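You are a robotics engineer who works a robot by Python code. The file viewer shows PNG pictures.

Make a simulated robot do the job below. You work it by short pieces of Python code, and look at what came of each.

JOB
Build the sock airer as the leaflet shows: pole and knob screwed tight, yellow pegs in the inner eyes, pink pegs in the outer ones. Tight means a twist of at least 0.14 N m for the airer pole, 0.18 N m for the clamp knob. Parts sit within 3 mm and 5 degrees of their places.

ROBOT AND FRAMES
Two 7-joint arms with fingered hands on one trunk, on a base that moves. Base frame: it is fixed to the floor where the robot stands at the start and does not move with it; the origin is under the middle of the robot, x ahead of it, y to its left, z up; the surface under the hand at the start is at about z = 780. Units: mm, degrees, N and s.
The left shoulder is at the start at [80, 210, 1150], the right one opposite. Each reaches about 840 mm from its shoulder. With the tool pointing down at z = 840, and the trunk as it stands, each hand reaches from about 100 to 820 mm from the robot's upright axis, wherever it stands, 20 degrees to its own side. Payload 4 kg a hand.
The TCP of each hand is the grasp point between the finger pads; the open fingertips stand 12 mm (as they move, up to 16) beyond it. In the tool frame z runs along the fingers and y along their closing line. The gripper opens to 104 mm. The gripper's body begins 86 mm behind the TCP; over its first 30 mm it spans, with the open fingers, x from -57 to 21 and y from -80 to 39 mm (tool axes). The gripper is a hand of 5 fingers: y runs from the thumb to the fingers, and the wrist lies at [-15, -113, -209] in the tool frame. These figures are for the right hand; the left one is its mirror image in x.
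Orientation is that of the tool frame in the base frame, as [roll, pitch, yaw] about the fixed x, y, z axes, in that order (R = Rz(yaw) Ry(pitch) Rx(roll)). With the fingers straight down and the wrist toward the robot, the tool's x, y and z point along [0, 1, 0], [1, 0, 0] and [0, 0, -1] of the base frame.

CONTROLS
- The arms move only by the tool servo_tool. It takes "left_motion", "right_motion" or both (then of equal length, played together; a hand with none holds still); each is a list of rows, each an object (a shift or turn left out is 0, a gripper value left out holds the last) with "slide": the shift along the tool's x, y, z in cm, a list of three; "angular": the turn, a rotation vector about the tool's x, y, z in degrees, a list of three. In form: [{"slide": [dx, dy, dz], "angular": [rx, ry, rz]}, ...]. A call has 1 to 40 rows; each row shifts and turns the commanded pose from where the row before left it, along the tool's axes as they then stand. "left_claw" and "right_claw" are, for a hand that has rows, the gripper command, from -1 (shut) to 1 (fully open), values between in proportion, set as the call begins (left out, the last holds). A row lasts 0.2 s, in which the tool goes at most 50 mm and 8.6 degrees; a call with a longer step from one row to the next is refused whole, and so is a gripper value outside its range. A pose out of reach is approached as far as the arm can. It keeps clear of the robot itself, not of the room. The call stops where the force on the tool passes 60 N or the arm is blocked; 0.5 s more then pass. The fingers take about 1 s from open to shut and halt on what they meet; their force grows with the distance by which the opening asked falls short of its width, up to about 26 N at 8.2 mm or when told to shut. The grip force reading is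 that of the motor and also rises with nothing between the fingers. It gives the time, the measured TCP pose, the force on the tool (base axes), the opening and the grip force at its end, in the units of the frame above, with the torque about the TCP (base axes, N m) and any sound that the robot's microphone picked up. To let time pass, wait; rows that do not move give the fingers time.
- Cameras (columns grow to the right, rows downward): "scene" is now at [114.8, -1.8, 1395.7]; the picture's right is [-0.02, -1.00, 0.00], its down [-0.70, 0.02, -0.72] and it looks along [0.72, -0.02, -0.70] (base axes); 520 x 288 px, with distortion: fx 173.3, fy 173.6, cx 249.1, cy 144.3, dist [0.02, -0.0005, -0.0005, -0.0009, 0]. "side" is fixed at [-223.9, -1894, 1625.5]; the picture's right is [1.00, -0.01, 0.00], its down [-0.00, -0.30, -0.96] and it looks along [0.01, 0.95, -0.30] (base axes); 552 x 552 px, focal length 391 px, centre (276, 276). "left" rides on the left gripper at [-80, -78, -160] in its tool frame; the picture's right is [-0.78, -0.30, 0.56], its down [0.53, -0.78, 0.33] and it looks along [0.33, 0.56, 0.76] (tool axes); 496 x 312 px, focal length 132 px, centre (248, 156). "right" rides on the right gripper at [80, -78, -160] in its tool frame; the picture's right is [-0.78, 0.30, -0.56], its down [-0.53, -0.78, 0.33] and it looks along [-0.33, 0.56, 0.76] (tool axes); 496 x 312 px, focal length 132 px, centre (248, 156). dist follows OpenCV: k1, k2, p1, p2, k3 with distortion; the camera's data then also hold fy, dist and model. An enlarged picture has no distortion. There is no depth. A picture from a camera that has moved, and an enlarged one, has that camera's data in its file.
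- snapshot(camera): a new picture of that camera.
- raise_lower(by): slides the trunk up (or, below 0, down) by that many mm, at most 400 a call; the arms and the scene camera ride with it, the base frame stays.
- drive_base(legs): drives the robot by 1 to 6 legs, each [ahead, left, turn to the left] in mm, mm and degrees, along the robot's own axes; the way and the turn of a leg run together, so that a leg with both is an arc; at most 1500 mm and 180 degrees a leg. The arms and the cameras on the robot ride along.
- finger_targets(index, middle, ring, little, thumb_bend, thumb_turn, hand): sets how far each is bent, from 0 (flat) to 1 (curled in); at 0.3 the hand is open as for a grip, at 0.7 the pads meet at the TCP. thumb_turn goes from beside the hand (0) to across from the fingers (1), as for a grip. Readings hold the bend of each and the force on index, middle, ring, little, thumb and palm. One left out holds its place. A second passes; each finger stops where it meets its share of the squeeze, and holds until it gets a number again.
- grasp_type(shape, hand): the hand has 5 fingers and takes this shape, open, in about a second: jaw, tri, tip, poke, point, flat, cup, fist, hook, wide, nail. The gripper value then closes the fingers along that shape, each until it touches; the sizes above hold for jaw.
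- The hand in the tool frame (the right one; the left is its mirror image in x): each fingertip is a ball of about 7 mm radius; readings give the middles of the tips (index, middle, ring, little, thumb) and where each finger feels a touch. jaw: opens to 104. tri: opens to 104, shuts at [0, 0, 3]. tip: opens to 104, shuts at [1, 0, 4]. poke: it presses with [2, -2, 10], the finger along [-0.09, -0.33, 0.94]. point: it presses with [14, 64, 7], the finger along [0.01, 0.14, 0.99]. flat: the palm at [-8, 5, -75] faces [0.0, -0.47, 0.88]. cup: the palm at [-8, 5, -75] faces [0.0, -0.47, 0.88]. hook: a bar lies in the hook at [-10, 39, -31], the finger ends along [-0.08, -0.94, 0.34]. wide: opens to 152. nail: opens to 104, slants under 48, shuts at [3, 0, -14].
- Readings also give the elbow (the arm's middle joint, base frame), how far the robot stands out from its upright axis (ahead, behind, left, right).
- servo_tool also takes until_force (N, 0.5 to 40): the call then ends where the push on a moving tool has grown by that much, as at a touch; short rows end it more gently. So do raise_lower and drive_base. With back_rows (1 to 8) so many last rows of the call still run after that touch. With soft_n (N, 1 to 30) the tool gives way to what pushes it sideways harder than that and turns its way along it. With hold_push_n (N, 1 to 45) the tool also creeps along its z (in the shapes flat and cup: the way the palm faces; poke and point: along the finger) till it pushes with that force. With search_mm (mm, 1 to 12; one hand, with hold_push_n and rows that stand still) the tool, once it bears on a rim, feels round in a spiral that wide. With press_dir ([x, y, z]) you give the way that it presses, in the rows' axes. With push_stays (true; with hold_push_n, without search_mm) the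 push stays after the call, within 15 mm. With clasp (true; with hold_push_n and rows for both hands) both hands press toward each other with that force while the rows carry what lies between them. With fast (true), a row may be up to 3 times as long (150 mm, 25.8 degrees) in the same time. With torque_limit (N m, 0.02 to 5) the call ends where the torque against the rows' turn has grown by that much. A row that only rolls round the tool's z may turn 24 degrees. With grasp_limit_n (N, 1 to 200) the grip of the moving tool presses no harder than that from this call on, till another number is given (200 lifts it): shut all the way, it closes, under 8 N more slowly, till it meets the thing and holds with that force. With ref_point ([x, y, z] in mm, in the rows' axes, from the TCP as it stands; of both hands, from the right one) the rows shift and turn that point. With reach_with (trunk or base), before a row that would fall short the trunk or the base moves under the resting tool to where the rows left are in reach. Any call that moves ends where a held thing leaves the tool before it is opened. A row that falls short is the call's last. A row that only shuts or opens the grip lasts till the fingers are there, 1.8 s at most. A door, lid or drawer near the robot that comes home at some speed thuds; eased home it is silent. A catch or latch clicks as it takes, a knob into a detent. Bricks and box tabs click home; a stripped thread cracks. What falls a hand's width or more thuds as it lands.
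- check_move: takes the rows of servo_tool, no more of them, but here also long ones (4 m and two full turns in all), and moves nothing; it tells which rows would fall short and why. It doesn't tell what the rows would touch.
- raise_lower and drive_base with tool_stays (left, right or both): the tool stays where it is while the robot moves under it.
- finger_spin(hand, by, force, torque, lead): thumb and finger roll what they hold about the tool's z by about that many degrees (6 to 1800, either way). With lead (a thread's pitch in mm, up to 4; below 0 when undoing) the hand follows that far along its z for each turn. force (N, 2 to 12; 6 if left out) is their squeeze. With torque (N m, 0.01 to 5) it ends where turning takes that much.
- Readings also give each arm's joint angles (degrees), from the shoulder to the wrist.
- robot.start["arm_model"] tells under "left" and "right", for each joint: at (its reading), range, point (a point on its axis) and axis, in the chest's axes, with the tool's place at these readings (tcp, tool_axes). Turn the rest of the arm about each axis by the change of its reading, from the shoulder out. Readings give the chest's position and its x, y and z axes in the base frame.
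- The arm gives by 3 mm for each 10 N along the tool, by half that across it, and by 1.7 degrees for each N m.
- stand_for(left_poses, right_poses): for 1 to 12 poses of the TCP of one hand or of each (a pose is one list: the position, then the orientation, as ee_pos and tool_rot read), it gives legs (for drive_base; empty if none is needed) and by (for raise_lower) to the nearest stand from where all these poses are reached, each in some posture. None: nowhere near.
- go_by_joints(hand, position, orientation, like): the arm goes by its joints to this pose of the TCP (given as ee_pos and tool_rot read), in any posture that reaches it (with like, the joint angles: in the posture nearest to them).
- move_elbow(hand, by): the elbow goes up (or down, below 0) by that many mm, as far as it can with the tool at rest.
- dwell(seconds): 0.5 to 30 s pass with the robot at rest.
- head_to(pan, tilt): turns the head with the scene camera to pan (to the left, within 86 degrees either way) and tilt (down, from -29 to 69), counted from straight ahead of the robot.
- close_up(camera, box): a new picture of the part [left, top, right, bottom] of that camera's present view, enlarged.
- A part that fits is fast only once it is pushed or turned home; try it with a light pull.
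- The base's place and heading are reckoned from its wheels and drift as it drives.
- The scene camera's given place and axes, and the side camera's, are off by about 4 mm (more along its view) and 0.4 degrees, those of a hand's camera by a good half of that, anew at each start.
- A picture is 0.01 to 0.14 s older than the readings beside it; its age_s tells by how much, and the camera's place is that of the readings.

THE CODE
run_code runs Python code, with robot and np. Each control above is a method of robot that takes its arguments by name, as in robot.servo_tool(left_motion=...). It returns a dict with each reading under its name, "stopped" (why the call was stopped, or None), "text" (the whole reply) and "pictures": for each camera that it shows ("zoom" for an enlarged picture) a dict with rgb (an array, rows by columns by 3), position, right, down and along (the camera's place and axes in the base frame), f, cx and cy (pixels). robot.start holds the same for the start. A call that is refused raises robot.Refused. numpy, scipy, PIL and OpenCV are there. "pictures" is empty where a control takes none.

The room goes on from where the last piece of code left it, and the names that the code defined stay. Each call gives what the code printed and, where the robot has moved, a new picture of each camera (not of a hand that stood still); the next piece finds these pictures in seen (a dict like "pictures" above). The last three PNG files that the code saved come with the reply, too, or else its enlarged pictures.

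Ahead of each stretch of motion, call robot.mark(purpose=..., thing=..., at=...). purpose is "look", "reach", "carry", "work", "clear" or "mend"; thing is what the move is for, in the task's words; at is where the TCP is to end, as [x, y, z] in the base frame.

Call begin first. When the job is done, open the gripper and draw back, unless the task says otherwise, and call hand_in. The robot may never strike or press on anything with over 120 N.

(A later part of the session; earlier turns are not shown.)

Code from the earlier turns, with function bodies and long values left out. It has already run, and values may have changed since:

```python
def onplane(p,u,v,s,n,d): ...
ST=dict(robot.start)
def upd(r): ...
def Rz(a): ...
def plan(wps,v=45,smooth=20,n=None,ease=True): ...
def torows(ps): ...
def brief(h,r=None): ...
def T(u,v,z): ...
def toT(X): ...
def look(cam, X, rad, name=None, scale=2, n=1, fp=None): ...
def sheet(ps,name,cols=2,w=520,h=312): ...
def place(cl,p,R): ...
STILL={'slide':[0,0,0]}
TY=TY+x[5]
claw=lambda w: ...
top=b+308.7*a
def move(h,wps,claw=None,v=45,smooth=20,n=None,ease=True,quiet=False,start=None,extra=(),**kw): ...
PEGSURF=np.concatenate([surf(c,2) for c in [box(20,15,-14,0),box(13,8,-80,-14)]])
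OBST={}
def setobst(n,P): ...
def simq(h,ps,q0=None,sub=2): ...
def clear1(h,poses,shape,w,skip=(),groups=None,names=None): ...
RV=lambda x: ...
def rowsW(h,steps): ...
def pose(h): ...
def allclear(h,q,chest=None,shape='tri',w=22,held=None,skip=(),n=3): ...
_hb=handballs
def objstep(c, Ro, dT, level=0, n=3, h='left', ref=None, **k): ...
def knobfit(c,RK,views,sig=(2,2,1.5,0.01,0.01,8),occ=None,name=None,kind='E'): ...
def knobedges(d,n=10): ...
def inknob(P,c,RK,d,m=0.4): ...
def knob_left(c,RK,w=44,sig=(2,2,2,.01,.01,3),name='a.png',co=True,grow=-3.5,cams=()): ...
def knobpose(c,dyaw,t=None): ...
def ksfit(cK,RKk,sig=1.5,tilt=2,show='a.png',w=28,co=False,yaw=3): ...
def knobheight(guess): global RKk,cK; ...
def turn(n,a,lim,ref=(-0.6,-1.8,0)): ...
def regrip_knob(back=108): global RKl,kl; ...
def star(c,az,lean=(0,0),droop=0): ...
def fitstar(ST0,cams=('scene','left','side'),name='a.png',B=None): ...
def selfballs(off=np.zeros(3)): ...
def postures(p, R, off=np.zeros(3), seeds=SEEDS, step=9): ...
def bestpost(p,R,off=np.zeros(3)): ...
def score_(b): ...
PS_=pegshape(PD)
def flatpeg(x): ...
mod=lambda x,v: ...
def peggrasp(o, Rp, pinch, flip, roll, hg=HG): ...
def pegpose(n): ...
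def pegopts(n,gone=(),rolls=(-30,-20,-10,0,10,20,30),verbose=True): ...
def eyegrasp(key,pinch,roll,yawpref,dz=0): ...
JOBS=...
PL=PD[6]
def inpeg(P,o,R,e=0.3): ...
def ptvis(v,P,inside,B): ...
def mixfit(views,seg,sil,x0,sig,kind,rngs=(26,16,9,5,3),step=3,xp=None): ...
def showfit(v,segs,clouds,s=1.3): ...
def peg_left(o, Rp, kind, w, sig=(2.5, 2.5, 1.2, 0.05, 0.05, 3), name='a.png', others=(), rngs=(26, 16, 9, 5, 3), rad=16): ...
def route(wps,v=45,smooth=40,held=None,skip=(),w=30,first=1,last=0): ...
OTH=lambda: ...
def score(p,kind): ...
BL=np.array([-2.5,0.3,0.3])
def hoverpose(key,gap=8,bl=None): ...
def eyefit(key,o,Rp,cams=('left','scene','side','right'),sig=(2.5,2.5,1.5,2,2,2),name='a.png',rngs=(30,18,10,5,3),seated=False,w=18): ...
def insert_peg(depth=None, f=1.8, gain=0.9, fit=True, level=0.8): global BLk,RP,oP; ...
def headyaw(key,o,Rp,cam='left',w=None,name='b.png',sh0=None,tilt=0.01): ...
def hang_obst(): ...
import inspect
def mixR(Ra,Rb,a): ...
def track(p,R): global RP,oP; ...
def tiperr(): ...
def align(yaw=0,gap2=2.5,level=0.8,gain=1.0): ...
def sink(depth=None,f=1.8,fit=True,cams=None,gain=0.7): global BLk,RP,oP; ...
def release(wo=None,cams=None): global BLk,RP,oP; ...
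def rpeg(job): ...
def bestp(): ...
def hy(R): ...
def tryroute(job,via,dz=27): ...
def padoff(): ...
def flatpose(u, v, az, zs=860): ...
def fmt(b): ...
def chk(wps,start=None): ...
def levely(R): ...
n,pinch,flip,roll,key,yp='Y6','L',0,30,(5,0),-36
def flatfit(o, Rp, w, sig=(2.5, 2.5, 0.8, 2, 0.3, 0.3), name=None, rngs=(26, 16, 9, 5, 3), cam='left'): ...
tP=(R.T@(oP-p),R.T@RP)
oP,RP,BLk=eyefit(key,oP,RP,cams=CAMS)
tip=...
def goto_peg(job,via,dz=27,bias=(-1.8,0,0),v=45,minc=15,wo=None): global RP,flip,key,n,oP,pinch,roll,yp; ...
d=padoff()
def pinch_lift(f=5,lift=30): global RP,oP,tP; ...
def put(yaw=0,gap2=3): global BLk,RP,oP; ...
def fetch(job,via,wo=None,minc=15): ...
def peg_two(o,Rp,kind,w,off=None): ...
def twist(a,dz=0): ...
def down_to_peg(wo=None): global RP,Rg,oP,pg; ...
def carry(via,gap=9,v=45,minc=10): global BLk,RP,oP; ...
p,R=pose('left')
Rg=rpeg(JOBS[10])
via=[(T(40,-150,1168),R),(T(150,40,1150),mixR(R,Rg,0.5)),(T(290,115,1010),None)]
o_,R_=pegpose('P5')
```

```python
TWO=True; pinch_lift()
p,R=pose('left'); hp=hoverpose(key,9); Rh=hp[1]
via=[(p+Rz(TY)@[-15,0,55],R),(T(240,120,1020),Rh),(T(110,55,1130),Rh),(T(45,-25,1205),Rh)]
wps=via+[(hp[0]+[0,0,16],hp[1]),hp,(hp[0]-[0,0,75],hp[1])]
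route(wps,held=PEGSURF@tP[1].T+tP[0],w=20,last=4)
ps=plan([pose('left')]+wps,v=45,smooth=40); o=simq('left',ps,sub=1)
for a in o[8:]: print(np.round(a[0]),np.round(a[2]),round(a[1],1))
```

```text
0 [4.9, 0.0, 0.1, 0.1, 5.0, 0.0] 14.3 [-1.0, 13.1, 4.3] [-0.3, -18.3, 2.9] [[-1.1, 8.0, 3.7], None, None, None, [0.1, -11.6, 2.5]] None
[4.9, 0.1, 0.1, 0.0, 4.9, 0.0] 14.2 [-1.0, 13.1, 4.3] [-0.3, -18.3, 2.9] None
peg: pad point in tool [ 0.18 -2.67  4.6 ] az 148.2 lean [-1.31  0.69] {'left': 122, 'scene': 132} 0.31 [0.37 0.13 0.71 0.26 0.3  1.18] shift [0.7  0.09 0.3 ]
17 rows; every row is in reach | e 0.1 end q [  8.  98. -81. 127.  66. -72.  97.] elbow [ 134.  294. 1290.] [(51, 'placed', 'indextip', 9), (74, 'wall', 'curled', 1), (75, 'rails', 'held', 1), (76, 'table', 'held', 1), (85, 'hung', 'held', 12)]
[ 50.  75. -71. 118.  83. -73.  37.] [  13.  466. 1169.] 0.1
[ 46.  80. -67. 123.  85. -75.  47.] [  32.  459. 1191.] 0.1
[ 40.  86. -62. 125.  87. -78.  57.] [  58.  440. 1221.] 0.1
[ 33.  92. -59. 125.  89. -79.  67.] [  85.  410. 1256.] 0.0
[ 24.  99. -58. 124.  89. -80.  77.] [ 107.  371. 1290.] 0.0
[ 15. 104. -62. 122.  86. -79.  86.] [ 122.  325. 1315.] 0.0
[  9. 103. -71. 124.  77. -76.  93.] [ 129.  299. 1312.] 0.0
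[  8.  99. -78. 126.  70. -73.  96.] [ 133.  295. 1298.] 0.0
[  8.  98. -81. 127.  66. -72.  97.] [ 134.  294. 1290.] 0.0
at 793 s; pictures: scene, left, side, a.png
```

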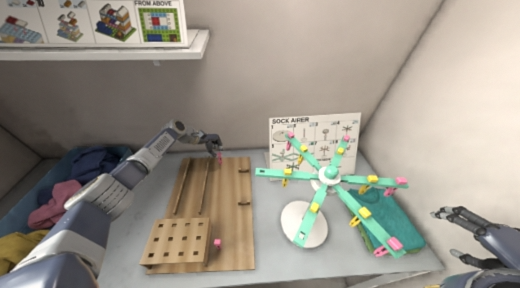

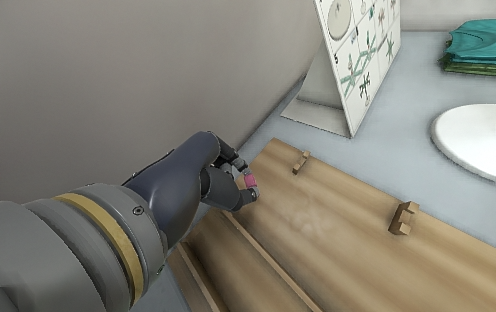

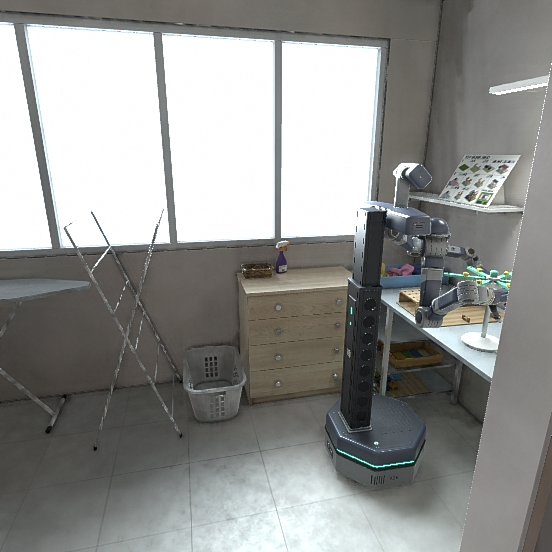

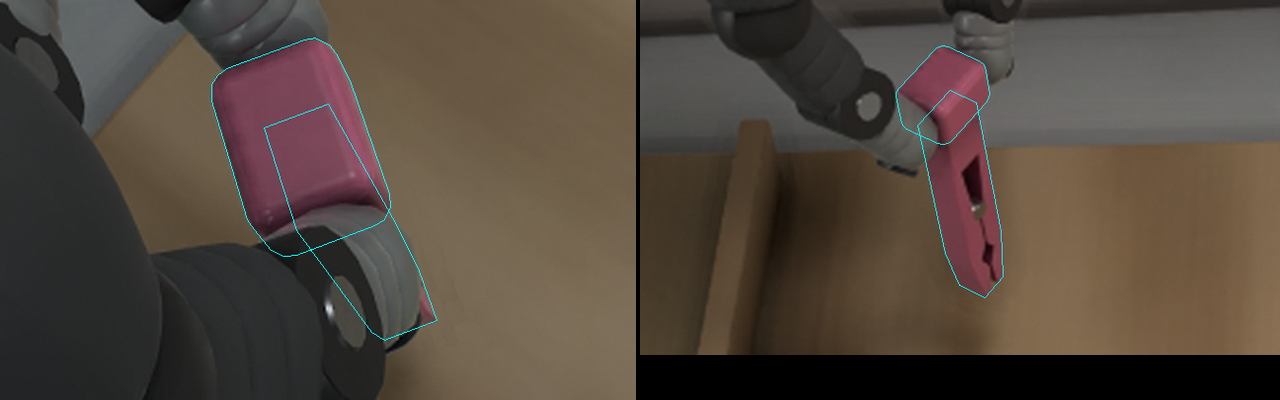

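```python
CAMS=('left','scene','side','right'); carry(via); yw=headyaw(key,oP,RP,name=None)[0]
```

```text
16 rows; every row is in reach | e 0.1 end q [  8. 105. -66. 122.  82. -78.  92.] elbow [ 128.  293. 1325.] [(37, 'placed', 'held', 13), (69, 'hung', 'held', 13), (74, 'rails', 'held', 1), (74, 'table', 'held', 1), (74, 'wall', 'curled', 1)]
16 rows; err [ 92.55 171.52 -58.98] [-0.29 -0.06  0.2 ]
left t 795.6 pos [689.0, -2.9, 1122.9] rot [-178.5, 22.0, 65.2] F [0.4, 0.4, 0.0] T [-0.04, 0.02, -0.04] open 0.0 grip 0.0 ff [0.1, 0.0, 0.0, 0.0, 0.0, 0.1] q [47.7, 79.2, -67.0, 121.9, 85.6, -74.8, 44.7] elbow [522.9, 378.2, 1183.9] stopped stopped in row 12 (left hand): the held thing left the tool; the commanded pose is now the measured one
  > left joints allow a turn about the tool's z of: [200.0, -140.0]
  > heard: thud
  > stopped in row 12 (left hand): the held thing left the tool; the commanded pose is now the measured one
Traceback (most recent call last):
  File "code377", line 1, in <module>
    CAMS=('left','scene','side','right'); carry(via); yw=headyaw(key,oP,RP,name=None)[0]
                                          ~~~~~^^^^^
  File "code372", line 5, in carry
    r=move('left',wps,v=v,smooth=40); assert not r['stopped']; print(r['left_fingertips'][0],r['left_fingertips'][4],r.get('heard'))
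                                             ^^^^^^^^^^^^^^^^
AssertionError
at 796 s; pictures: scene, left, side
```

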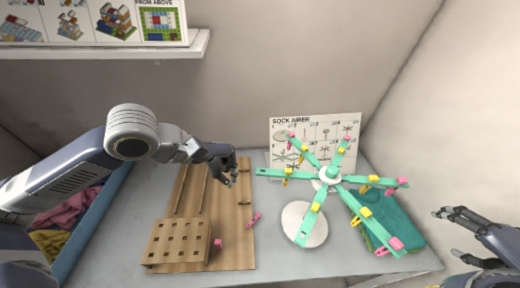

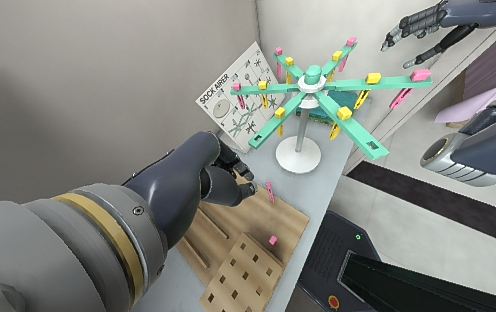

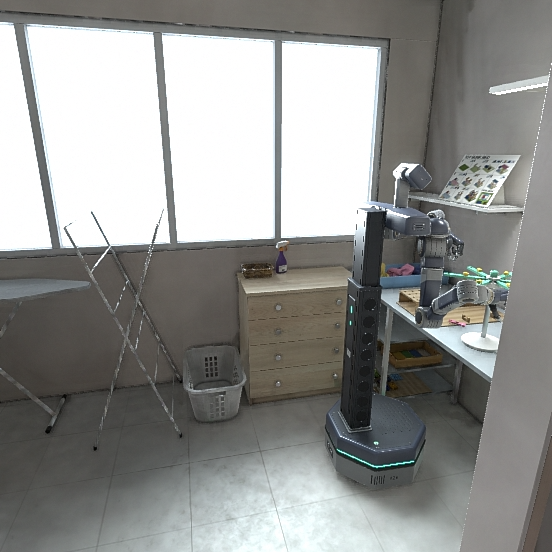

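```python
c=T(170,-5,790)
sheet([look('scene',c,70,n=3),look('left',c,70,n=3),look('side',c,70,n=3),look('right',c,70,n=3)],'a.png',2,640,420)
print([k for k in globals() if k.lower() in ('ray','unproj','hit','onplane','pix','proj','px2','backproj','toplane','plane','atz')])
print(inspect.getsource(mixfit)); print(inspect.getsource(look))
```

```text
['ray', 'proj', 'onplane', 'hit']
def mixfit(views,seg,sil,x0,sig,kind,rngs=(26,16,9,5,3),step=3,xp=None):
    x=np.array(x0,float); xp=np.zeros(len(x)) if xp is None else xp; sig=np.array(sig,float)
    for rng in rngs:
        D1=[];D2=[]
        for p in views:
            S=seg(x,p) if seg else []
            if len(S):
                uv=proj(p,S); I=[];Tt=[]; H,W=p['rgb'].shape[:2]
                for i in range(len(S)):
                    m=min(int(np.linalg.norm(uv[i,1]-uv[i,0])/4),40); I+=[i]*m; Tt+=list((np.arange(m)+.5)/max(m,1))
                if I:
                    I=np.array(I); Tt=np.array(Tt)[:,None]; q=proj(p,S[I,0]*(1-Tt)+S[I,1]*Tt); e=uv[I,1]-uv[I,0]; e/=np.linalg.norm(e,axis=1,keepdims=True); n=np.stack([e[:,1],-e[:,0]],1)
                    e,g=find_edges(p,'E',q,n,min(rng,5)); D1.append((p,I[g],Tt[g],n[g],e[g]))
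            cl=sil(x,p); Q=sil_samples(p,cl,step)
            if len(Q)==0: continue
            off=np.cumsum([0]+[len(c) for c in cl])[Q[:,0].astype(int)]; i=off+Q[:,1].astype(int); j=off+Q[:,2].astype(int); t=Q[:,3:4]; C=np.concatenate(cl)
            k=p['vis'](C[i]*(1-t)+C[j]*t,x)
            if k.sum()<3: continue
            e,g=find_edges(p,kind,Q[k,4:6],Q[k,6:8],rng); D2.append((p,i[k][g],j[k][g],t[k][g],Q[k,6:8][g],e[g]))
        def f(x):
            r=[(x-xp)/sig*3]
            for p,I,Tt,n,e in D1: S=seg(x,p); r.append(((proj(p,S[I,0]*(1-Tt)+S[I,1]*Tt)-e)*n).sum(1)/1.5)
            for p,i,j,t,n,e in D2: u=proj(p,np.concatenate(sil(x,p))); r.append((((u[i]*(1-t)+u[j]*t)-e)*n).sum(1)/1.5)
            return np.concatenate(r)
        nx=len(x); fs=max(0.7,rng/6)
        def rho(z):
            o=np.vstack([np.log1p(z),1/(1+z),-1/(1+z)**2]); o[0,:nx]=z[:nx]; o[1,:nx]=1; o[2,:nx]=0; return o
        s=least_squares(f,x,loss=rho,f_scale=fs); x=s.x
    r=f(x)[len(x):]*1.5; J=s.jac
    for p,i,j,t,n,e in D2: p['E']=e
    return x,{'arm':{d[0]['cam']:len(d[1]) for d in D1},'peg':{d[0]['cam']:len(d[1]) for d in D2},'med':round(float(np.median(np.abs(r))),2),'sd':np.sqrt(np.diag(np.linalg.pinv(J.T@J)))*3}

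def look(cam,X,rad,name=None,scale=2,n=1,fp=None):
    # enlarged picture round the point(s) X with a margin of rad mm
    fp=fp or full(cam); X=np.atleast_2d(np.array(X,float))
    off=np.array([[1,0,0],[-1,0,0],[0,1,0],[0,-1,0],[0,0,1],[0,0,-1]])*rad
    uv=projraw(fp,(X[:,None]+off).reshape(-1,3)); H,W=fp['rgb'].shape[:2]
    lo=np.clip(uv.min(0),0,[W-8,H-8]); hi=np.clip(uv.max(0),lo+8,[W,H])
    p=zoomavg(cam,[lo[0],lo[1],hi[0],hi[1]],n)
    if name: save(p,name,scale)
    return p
at 796 s; pictures: a.png
```

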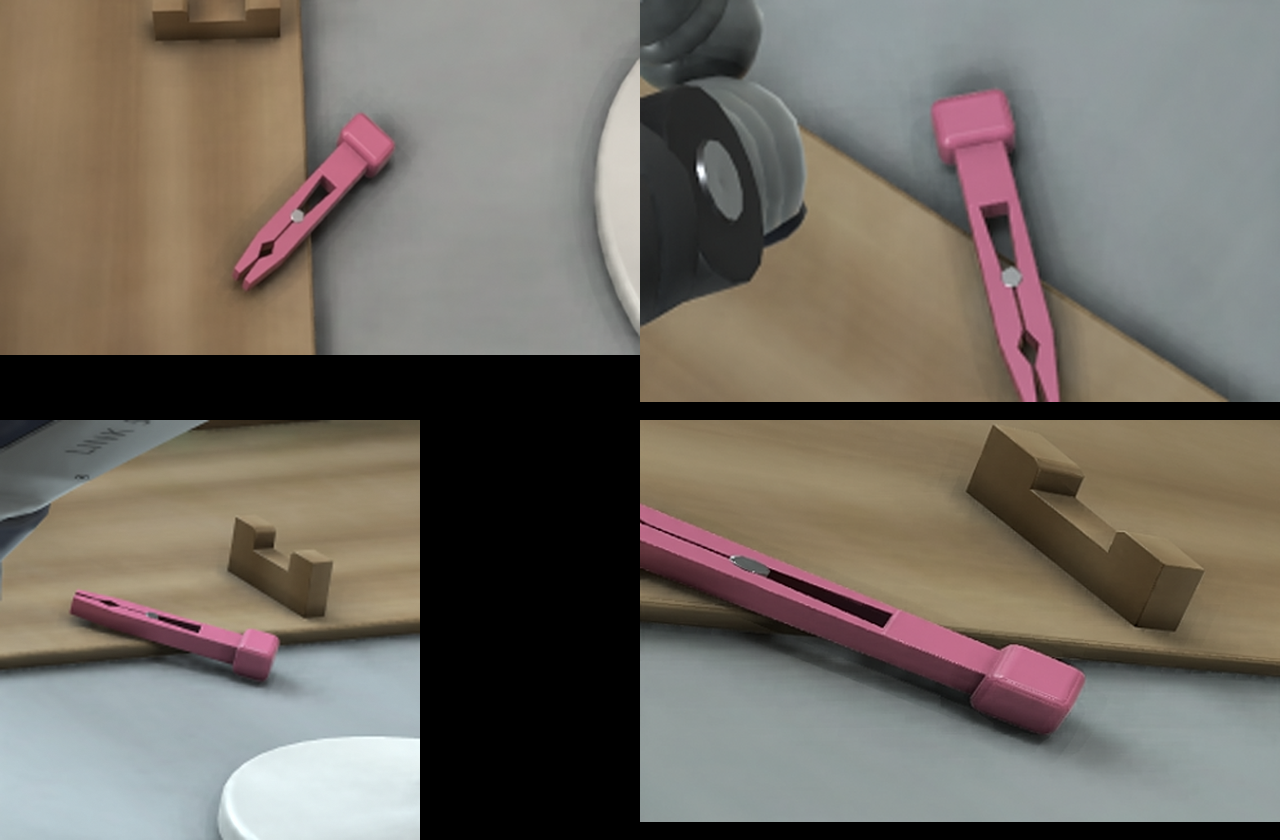

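```python
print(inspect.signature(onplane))
def flat0(top,az,slope):
    z=np.array([np.cos(np.radians(az))*np.cos(np.radians(slope)),np.sin(np.radians(az))*np.cos(np.radians(slope)),np.sin(np.radians(slope))]); x=np.array([np.sin(np.radians(az)),-np.cos(np.radians(az)),0]); return top,Rz(TY)@np.c_[x,np.cross(z,x),z]
v=look('scene',c,70,n=2); H,W=v['rgb'].shape[:2]; s=W/640
top=onplane(v,(380*s,133*s),788); tip=onplane(v,(240*s,284*s),793); print(toT(top),toT(tip),np.linalg.norm(top-tip))
d=toT(top)-toT(tip); o5,R5=flat0(top,np.degrees(np.arctan2(d[1],d[0])),-4)
def multifit(o,Rp,kind,cams,sig=(4,4,2,4,3,3),rngs=(26,16,9,5,3),w=10):
    h=np.array([0,0,-35.]); vs=[]; S0={'scene':np.zeros(3),'left':BL,'side':np.zeros(3),'right':np.array([0.5,0.5,3.])}
    for i,cm in enumerate(cams):
        v=look(cm,[o,o-Rp[:,2]*PL],16,n=2); v['k_']=i; B=_hb('left','tip',w,0); v['vis']=(lambda v:lambda P,x:ptvis(v,P,None,B))(v); vs.append(v)
    def ps(x):
        R2=Rz(x[3])@Rp@RV([x[4],0,x[5]]); return o+x[:3]+Rp@h-R2@h,R2
    sil=lambda x,v:place(PS_,ps(x)[0]+S0[v['cam']]+x[6+3*v['k_']:9+3*v['k_']],ps(x)[1])
    x,info=mixfit(vs,None,sil,np.zeros(6+3*len(cams)),list(sig)+sum([[.3]*3 if cm=='scene' else [2.5]*3 for cm in cams],[]),kind,rngs=rngs); o2,R2=ps(x); z=Rz(-TY)@R2[:,2]
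    print('top',toT(o2),'tip',toT(o2-R2[:,2]*PL),'head az %.1f slope %.1f'%(np.degrees(np.arctan2(z[1],z[0])),np.degrees(np.arcsin(z[2]))),'x level %.1f'%np.degrees(R2[2,0]),info['peg'],info['med'],x[6:])
    sheet([showfit(v,[],sil(x,v)) for v in vs],'a.png',2,640,420); return o2,R2
o5,R5=multifit(o5,R5,'P',('scene','left','side','right'))
# P2 unchanged?
o_,R_=pegpose('P2'); v=look('scene',[o_,o_-R_[:,2]*PL],20,n=2); showfit(v,[],place(PS_,o_,R_)).save('b.png')
```

```text
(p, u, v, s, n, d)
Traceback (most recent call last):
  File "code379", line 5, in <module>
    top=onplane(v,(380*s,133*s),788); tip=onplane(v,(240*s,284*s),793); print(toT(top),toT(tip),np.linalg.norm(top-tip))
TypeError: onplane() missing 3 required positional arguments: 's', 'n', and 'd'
at 796 s; pictures: 4209_zoom.png, 4210_zoom.png
```

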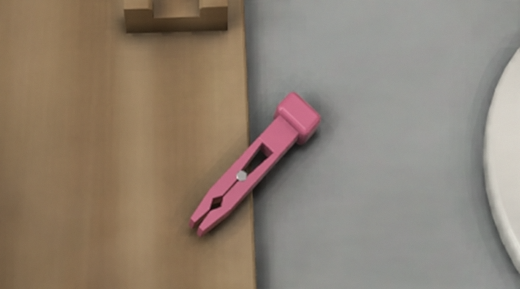

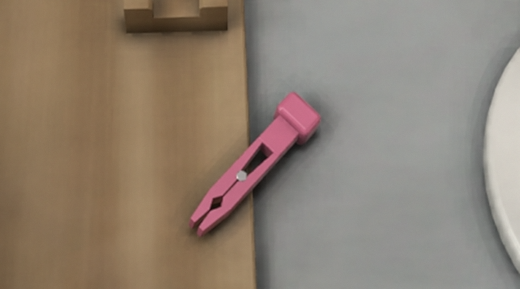

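```python
def atz(v,u,w_,z):
    d=np.array(v['along'])+np.array(v['right'])*(u-v['cx'])/v['f']+np.array(v['down'])*(w_-v['cy'])/v['f']; P=np.array(v['position']); return P+d*(z-P[2])/d[2]
top=atz(v,307,110,788); tip=atz(v,196,229,793); print(toT(top),toT(tip),np.linalg.norm(top-tip))
d=toT(top)-toT(tip); o5,R5=flat0(top,np.degrees(np.arctan2(d[1],d[0])),-4)
def multifit(o,Rp,kind,cams,sig=(4,4,2,4,3,3),rngs=(26,16,9,5,3),w=10):
    h=np.array([0,0,-35.]); vs=[]; S0={'scene':np.zeros(3),'left':BL,'side':np.zeros(3),'right':np.array([0.5,0.5,3.])}
    for i,cm in enumerate(cams):
        v=look(cm,[o,o-Rp[:,2]*PL],16,n=2); v['k_']=i; B=_hb('left','tip',w,0); v['vis']=(lambda v:lambda P,x:ptvis(v,P,None,B))(v); vs.append(v)
    def ps(x):
        R2=Rz(x[3])@Rp@RV([x[4],0,x[5]]); return o+x[:3]+Rp@h-R2@h,R2
    sil=lambda x,v:place(PS_,ps(x)[0]+S0[v['cam']]+x[6+3*v['k_']:9+3*v['k_']],ps(x)[1])
    x,info=mixfit(vs,None,sil,np.zeros(6+3*len(cams)),list(sig)+sum([[.3]*3 if cm=='scene' else [2.5]*3 for cm in cams],[]),kind,rngs=rngs); o2,R2=ps(x); z=Rz(-TY)@R2[:,2]
    print('top',toT(o2),'tip',toT(o2-R2[:,2]*PL),'head az %.1f slope %.1f'%(np.degrees(np.arctan2(z[1],z[0])),np.degrees(np.arcsin(z[2]))),'x level %.1f'%np.degrees(R2[2,0]),info['peg'],info['med'],x[6:])
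    sheet([showfit(v,[],sil(x,v)) for v in vs],'a.png',2,640,420); return o2,R2
o5,R5=multifit(o5,R5,'P',('scene','left','side','right'),rngs=(40,26,16,9,5,3))
o_,R_=pegpose('P2'); v=look('scene',[o_,o_-R_[:,2]*PL],20,n=2); showfit(v,[],place(PS_,o_,R_)).save('b.png')
```

```text
[185.51 -28.78 788.  ] [128.95  26.8  793.  ] 79.45174425164352
top [183.46 -29.21 786.46] tip [126.29  25.89 793.8 ] head az -43.9 slope -5.3 x level -4.2 {'scene': 206, 'left': 197, 'side': 216, 'right': 316} 0.35 [-0.    0.02 -0.01 -1.12 -0.79 -0.93 -0.3   0.32  0.25  0.65 -1.3   0.3 ]
at 796 s; pictures: a.png, b.png
```

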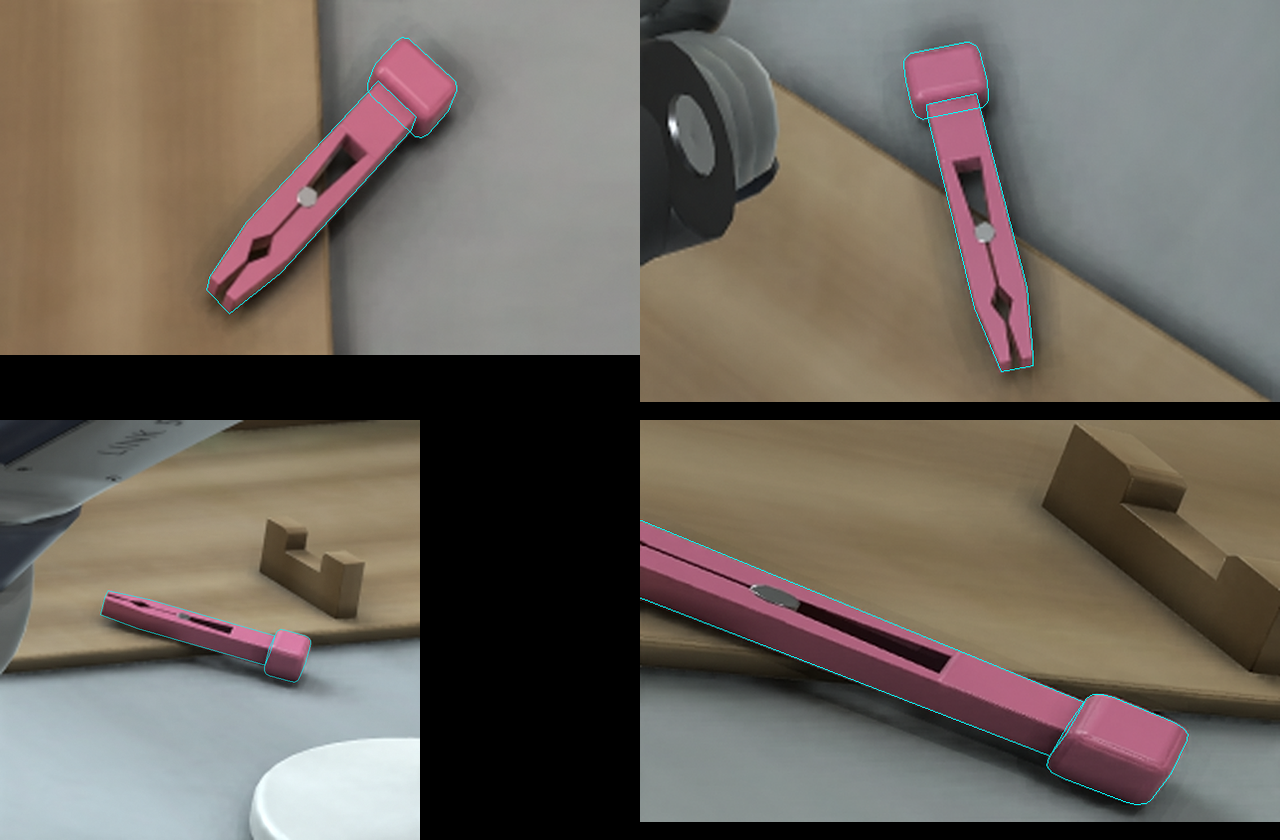

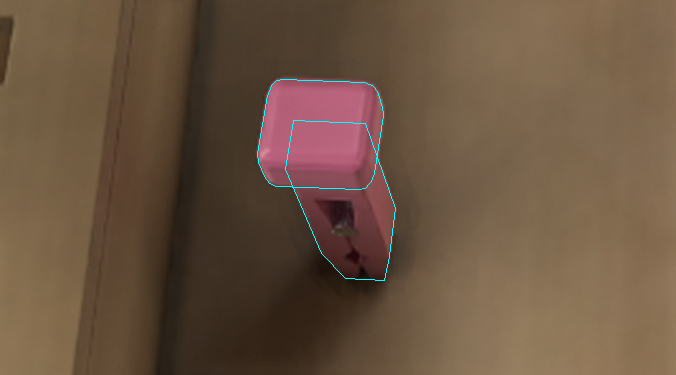

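```python
print(ST['trunk travel left (down, up)'])
for a_ in (70,80,90):
    pg,Rg=peggrasp(o5,R5,'L',0,a_,hg=7); Rg=levely(Rg); pg[2]=780+12.3; b=bestpost(pg,Rg)
    print(a_,toT(pg),round(hy(Rg)),fmt(b),allclear('left',b[0],shape='tip',w=34,n=5) if b else None,clear1('left',[(pg,Rg)],'tip',34))
p,R=pose('left')
for r_ in (15,22,30,36):
    a=eyegrasp((1,1),'L',r_,-96,100); b=eyegrasp((1,1),'L',r_,-96,0)
    print('eye(1,1)',r_,chk([(p+[0,0,100],R),a,b]),[fmt(bestpost(*g)) for g in (a,b)])
o_,R_=pegpose('P2')
for r_ in (-22,-15): 
    g=peggrasp(o_,R_,'L',1,r_); print('P2',r_,clear1('left',[g],'tip',31,skip=('P2',)),fmt(bestpost(*g)))
```

```text
[-627.0, 213.0]
70 [178.72 -26.22 792.3 ] -134 None None (7.0, 'rails', 'thumb')
80 [178.3  -25.84 792.3 ] -134 ('q', [-15.0, 58.0, -65.0, 21.0, 90.0, -90.0, -100.0], 'mg 19 self 174 air 55', [87.0, 186.0, 1087.0]) [(-3, 'table', 'thumbtip'), (6, 'rails', 'thumb'), (48, 'base', 'curled'), (55, 'placed', 'link'), (79, 'hung', 'wrist')] (6.2, 'rails', 'thumb')
90 [177.86 -25.42 792.3 ] -134 ('q', [-2.0, 55.0, -73.0, 41.0, 92.0, -82.0, -97.0], 'mg 33 self 206 air 73', [81.0, 244.0, 1072.0]) [(-3, 'table', 'thumbtip'), (6, 'rails', 'thumb'), (53, 'base', 'curled'), (73, 'placed', 'link'), (107, 'hung', 'wrist')] (6.3, 'rails', 'thumb')
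eye(1,1) 15 every row is in reach [('q', [19.0, 92.0, -57.0, 96.0, 95.0, -83.0, -22.0], 'mg 32 self 142 air 113', [118.0, 348.0, 1252.0]), ('q', [23.0, 79.0, -67.0, 104.0, 84.0, -75.0, -24.0], 'mg 40 self 126 air 107', [103.0, 365.0, 1187.0])]
eye(1,1) 22 every row is in reach [('q', [21.0, 93.0, -57.0, 102.0, 91.0, -80.0, -21.0], 'mg 31 self 122 air 135', [115.0, 357.0, 1254.0]), ('q', [23.0, 74.0, -65.0, 109.0, 74.0, -77.0, -24.0], 'mg 38 self 112 air 106', [98.0, 361.0, 1162.0])]
eye(1,1) 30 every row is in reach [('q', [20.0, 89.0, -55.0, 109.0, 81.0, -82.0, -20.0], 'mg 33 self 102 air 148', [116.0, 352.0, 1232.0]), ('q', [20.0, 65.0, -60.0, 115.0, 61.0, -82.0, -27.0], 'mg 32 self 99 air 104', [85.0, 341.0, 1114.0])]
eye(1,1) 36 every row is in reach [('q', [21.0, 89.0, -56.0, 113.0, 76.0, -79.0, -19.0], 'mg 34 self 89 air 156', [113.0, 359.0, 1232.0]), ('q', [16.0, 55.0, -55.0, 120.0, 50.0, -87.0, -33.0], 'mg 27 self 94 air 103', [66.0, 314.0, 1070.0])]
P2 -22 (5.8, 'rack', 'thumbtip') ('q', [55.0, 57.0, -104.0, 94.0, 98.0, -72.0, -51.0], 'mg 43 self 246 air 163', [-30.0, 453.0, 1090.0])
P2 -15 (5.7, 'rack', 'thumbtip') ('q', [60.0, 54.0, -104.0, 100.0, 90.0, -71.0, -51.0], 'mg 43 self 235 air 163', [-54.0, 457.0, 1078.0])
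at 796 s; pictures: scene, side
```

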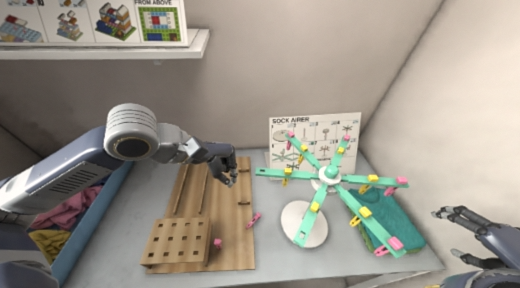

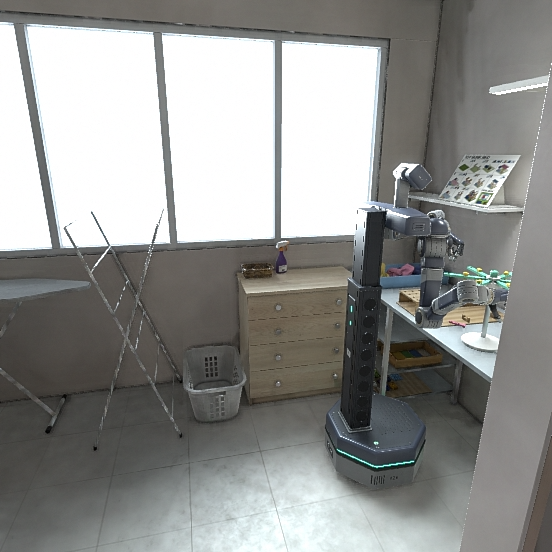

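```python
n,pinch,flip,roll,key,yp='P5','L',0,30,(1,1),-96
JOBS[10]=('P5','L',0,30,(1,1),-96); JOBS[11]=('P2','L',1,-22,(2,1),-36)
setobst('P5',toT(o5)+PEGSURF@(Rz(-TY)@R5).T)
oP,RP=o5+Rz(TY)@[-2,0,0],R5; pg,Rg=peggrasp(oP,RP,'L',0,92,hg=7); Rg=levely(Rg); pg[2]=792.3; hov=pg+[0,0,31]; p,R=pose('left')
wps=[(T(125,85,1030),mixR(R,Rg,0.4)),(T(150,55,905),mixR(R,Rg,0.85)),(hov+Rz(TY)@[-6,10,32],Rg),(hov,Rg)]
route(wps,w=32,first=0,last=0)
ps=plan([pose('left')]+wps+[(pg,Rg)],v=45,smooth=40); o=simq('left',ps,sub=1); print(robot.check_move(left_motion=torows(ps))['text'].split('\n')[0][:200])
for a in o[2::2]: print(np.round(a[0]),np.round(a[2]),round(a[1],1),allclear('left',a[0],shape='tip',w=32,n=3))
```

```text
16 rows; every row is in reach | e 0.3 end q [  3.  59. -82.  50.  99. -79. -93.] elbow [  94.  269. 1093.] [(18, 'P5', 'thumbtip', 15), (19, 'rails', 'thumbtip', 15), (28, 'table', 'thumbtip', 15), (41, 'placed', 'curled', 7), (80, 'hung', 'palm', 12)]
every row is in reach
[ 50.  72. -72. 118.  89. -73.  20.] [   7.  465. 1153.] 0.0 [(46, 'placed', 'index'), (120, 'hung', 'index'), (293, 'table', 'thumbtip')]
[ 51.  67. -75. 112.  93. -74.  -2.] [  -1.  460. 1130.] 0.0 [(46, 'placed', 'index'), (123, 'hung', 'index'), (259, 'table', 'thumbtip')]
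[ 49.  64. -78. 106.  96. -76. -22.] [   2.  449. 1115.] 0.0 [(47, 'placed', 'curled'), (126, 'hung', 'curled'), (148, 'P2', 'thumbtip')]
[ 43.  62. -81.  97.  98. -78. -40.] [  19.  429. 1106.] 0.0 [(42, 'placed', 'curled'), (116, 'hung', 'curled'), (119, 'P2', 'thumbtip')]
[ 36.  60. -83.  88.  98. -80. -57.] [  39.  403. 1101.] 0.0 [(58, 'placed', 'palm'), (96, 'rack', 'thumbtip'), (99, 'P2', 'thumbtip')]
[ 25.  60. -84.  76.  98. -82. -73.] [  65.  363. 1099.] 0.0 [(63, 'placed', 'wrist'), (84, 'hung', 'palm'), (87, 'rails', 'thumbtip')]
[  8.  59. -83.  56.  98. -80. -89.] [  90.  289. 1094.] 0.1 [(27, 'rails', 'thumbtip'), (33, 'P5', 'indextip'), (42, 'table', 'thumbtip')]
[  1.  57. -82.  45.  99. -77. -97.] [  89.  258. 1084.] 0.0 [(-3, 'table', 'thumbtip'), (2, 'P5', 'thumbtip'), (9, 'rails', 'thumb')]
at 796 s; pictures: scene, side
```

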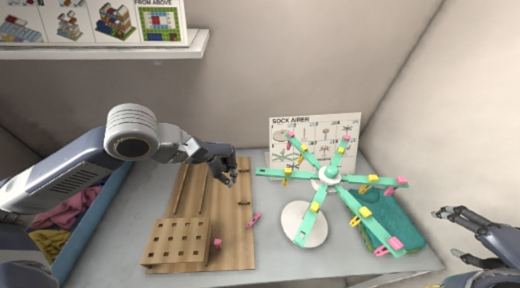

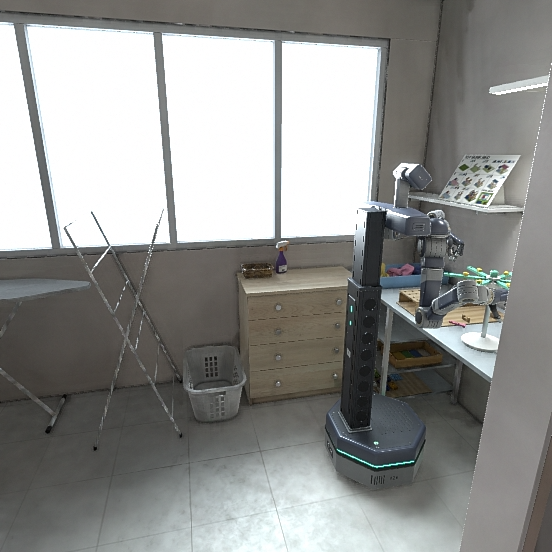

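```python
robot.mark(purpose='mend',thing='fallen pink peg',at=pg.tolist())
r=move('left',wps,v=45,smooth=40,claw=claw(32)); assert not r['stopped']; print(r['left_fingertips'][0],r['left_fingertips'][4])
def flatfit(o,Rp,w,sig=(2.5,2.5,.8,2,.3,.3),name=None,rngs=(26,16,9,5,3),cam='left'):
    v=look(cam,[o,o-Rp[:,2]*PL],14,n=2); B=_hb('left','tip',w,-0.5); h=np.array([0,0,-35.])
    v['vis']=lambda P,x:ptvis(v,P,None,B)
    def ps(x):
        R2=Rz(x[3])@Rp@RV([x[4],0,x[5]]); return o+x[:3]+Rp@h-R2@h,R2
    x,info=mixfit([v],None,lambda x,v:place(PS_,*ps(x)),np.zeros(6),sig,n[0],rngs=rngs); o2,R2=ps(x); p,R=pose('left'); z=Rz(-TY)@R2[:,2]
    print(cam,'top',toT(o2),'head az %.1f slope %.1f'%(np.degrees(np.arctan2(z[1],z[0])),np.degrees(np.arcsin(z[2]))),'x',x,info['peg'],info['med'],info['sd'],'| top in tool',R.T@(o2-p))
    return o2,R2,showfit(v,[],place(PS_,o2,R2))
oP,RP,im=flatfit(oP,RP,32,sig=(3,3,1.2,1.5,.5,.5))
sheet([im,look('scene',[oP],50,n=2),look('right',[oP],50,n=2),look('side',[oP],50,n=2)],'a.png',2,640,400)
```

```text
16 rows; err [-2.14  0.22 -1.31] [0.17 0.24 0.27]
left t 799.5 pos [754.4, -77.9, 820.8] rot [-180.0, 3.6, -34.2] F [-0.1, 0.0, 0.0] T [-0.02, 0.02, 0.01] open 30.4 grip 0.1 ff [0.1, 0.0, 0.0, 0.1, 0.1, 0.1] q [3.4, 58.3, -81.8, 50.2, 98.1, -79.0, -92.9] elbow [624.4, 199.1, 1090.1] stopped None
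  > left joints allow a turn about the tool's z of: [80.0, -260.0]
[0.1, 23.6, 3.8] [-0.7, -23.5, 2.8]
left top [181.24 -28.87 786.98] head az -43.5 slope -5.3 x [-0.41  0.08  0.53  0.41 -0.01  0.05] {'left': 290} 0.25 [0.2  0.38 0.75 0.32 0.48 0.5 ] | top in tool [10.46 -2.28 34.42]
at 799 s; pictures: scene, left, side, a.png
```

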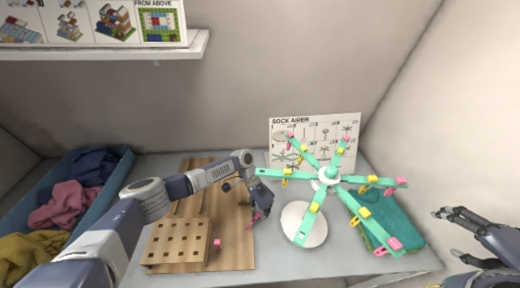

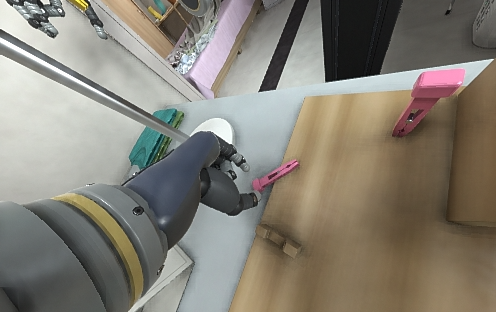

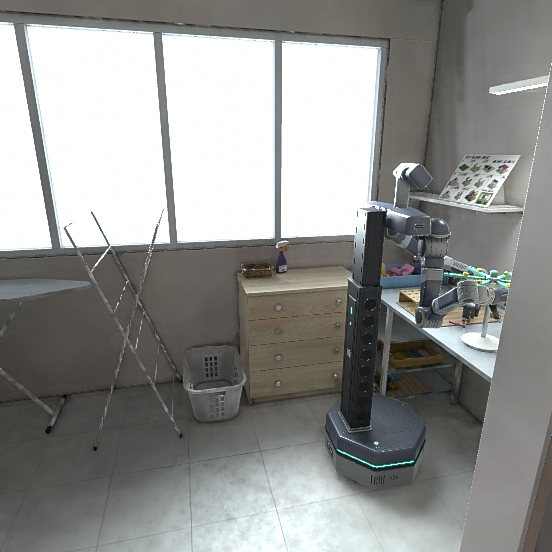

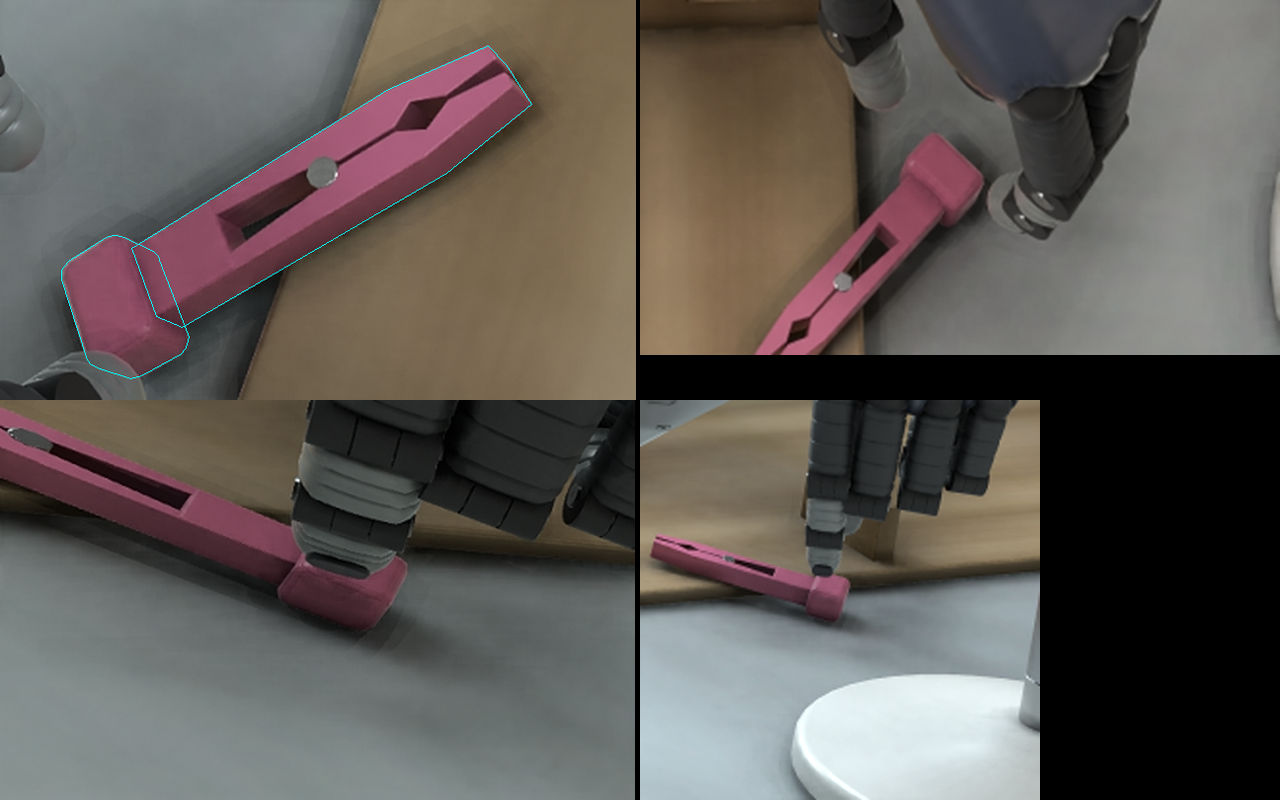

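```python
pg,_=peggrasp(oP,RP,'L',0,92,hg=7); p,R=pose('left'); pg=pg-Rg[:,1]*0.6
zs=[815,808,802,798,795.5,794,792.8,791.6]; fr=[0.6,1,1,1,1,1,1,1]
seq=[(p,R)]+[(np.r_[p[:2]+(pg-p)[:2]*a,z],Rg) for a,z in zip(fr,zs)]
r=upd(robot.servo_tool(left_motion=torows(seq),until_force=2.5)); brief('left'); print(r['left_fingertips'][0],r['left_fingertips'][4],r.get('left_touch'),r.get('heard'))
oP,RP,im=flatfit(oP,RP,31,sig=(2,2,1,1,.5,.5)); p,R=pose('left'); print('tips in peg frame',[RP.T@(p+R@np.array(t)-oP) for t in (r['left_fingertips'][0],r['left_fingertips'][4])])
sheet([im,look('scene',[oP],30,n=2),look('right',[oP],30,n=2),look('side',[oP],30,n=2)],'a.png',2,640,400)
```

```text
left t 802.0 pos [757.8, -77.5, 793.7] rot [-179.5, 3.2, -34.8] F [2.4, -2.9, -1.0] T [-0.01, 0.03, -0.07] open 28.2 grip 0.0 ff [0.0, 0.0, 0.0, 0.0, 2.6, 0.0] q [0.7, 56.2, -81.0, 44.6, 97.3, -77.5, -97.6] elbow [619.8, 184.9, 1080.7] stopped stopped in row 8 (left hand): the force on the tool changed by as much as was asked; the commanded pose now lies on the row's line, as far along as the tool got
[0.1, 23.6, 3.8] [1.4, -23.2, 3.2] [None, None, None, None, [-1.8, -31.4, 5.7]] None
left top [181.76 -30.48 786.66] head az -43.5 slope -5.3 x [ 0.77 -1.53 -0.29  0.06 -0.05  0.04] {'left': 295} 0.24 [0.18 0.34 0.58 0.32 0.47 0.5 ] | top in tool [ 6.65 -0.43  5.09]
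tips in peg frame [array([23.77, -2.59, -7.09]), array([-22.94,  -0.21,  -4.85])]
at 802 s; pictures: scene, left, side, a.png
```

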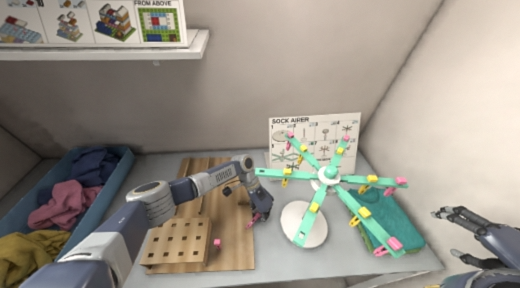

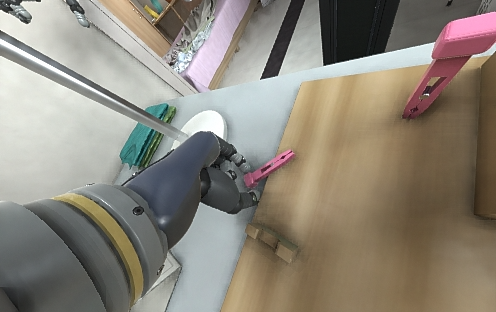

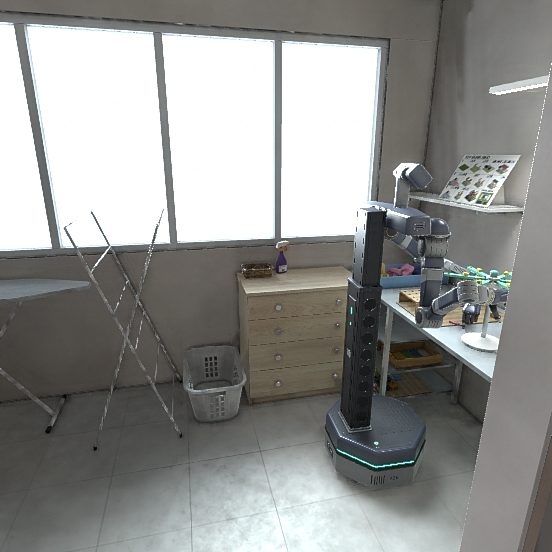

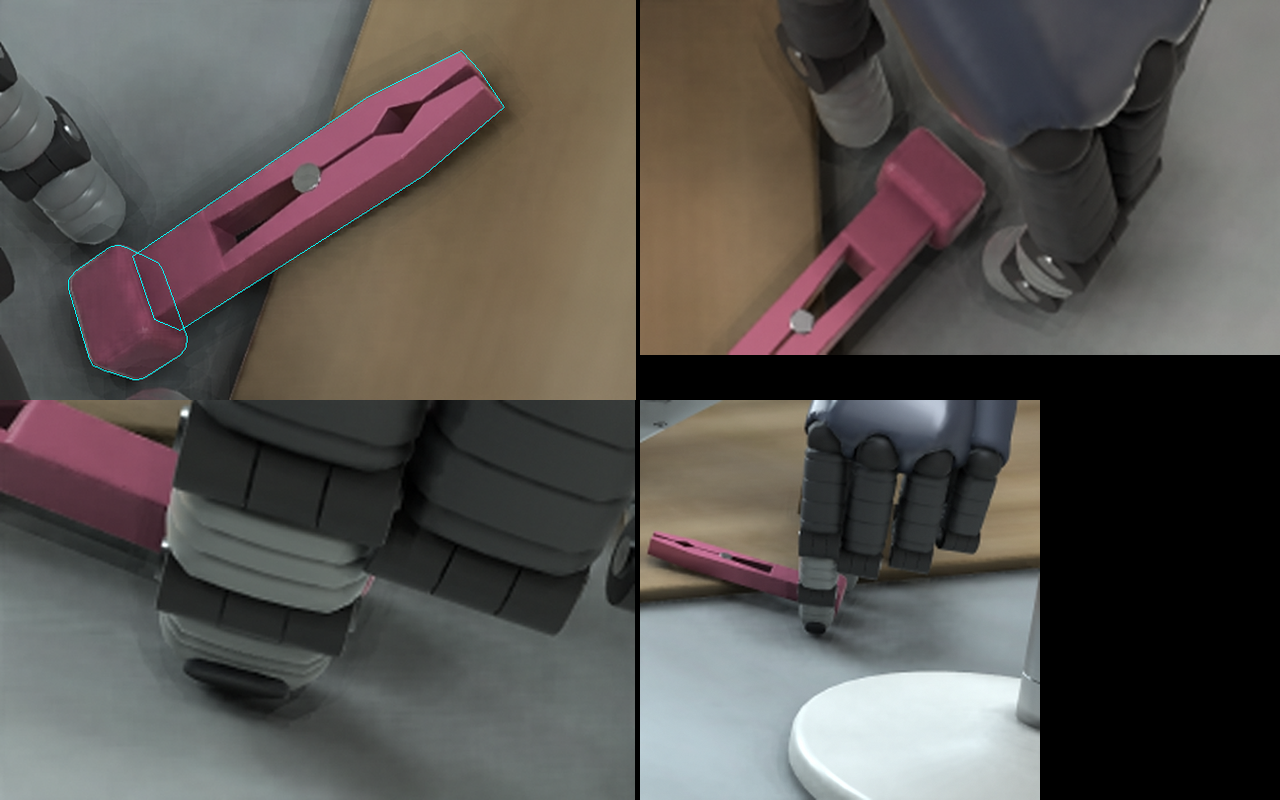

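```python
r=upd(robot.servo_tool(left_motion=[STILL],left_claw=-1,grasp_limit_n=6))
for i in range(2):
    if ST['left_opening']<22 and min(ST['left_finger forces'][0],ST['left_finger forces'][4])>2.7: break
    r=upd(robot.servo_tool(left_motion=[STILL]*2))
print(i,r['left_finger forces'],r['left_opening'],r['left_fingertips'][0],r['left_fingertips'][4],r.get('left_touch'),r.get('heard'),r['left_contact_force'])
assert min(ST['left_finger forces'][0],ST['left_finger forces'][4])>2.3 and ST['left_opening']<22
p,R=pose('left'); tP=(R.T@(oP-p),R.T@RP); OBST.pop('P5',None)
r=upd(robot.servo_tool(left_motion=rowsW('left',[(0,0,a) for a in (4,8,8,6)]))); print(r['left_finger forces'],r['left_opening'],r['left_fingertips'][0],r['left_fingertips'][4],r.get('left_touch'),r.get('heard'))
p,R=pose('left'); oP,RP,im=flatfit(p+R@tP[0],R@tP[1],18,sig=(2,2,2,3,6,6),rngs=(50,36,26,16,9,5,3)); print(Rz(-TY)@RP); print('tips in peg frame',[RP.T@(p+R@np.array(t)-oP) for t in (r['left_fingertips'][0],r['left_fingertips'][4])])
sheet([im,look('scene',[oP,oP-RP[:,2]*80],25,n=2),look('right',[oP],35,n=2),look('side',[oP,oP-RP[:,2]*80],25,n=2)],'a.png',2,640,400)
```

```text
0 [5.8, 0.1, 0.0, 0.0, 6.1, 0.0] 15.5 [-0.3, 13.7, 3.8] [0.5, -16.9, 2.9] [[-1.2, 8.8, 4.6], None, None, None, [0.4, -10.4, 3.3]] None [0.8, 0.2, 1.2]
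[6.3, 0.0, 0.0, 0.0, 6.3, 0.1] 14.6 [-0.3, 13.7, 3.8] [-0.4, -16.9, 3.4] [[-0.6, 9.8, 3.8], None, None, None, [0.1, -11.5, 4.2]] None
left top [184.23 -28.26 811.9 ] head az -43.3 slope -5.5 x [ 0.25  1.57 -1.23  0.17 -0.28  1.15] {'left': 267} 0.16 [0.36 0.46 0.93 1.19 2.04 4.05] | top in tool [ 6.83 -1.07  6.25]
[[-0.69 -0.    0.72]
 [-0.72  0.14 -0.68]
 [-0.09 -0.99 -0.1 ]]
tips in peg frame [array([14.38, -3.39, -7.55]), array([-16.14,  -1.2 ,  -6.98])]
at 805 s; pictures: scene, left, side, a.png
```

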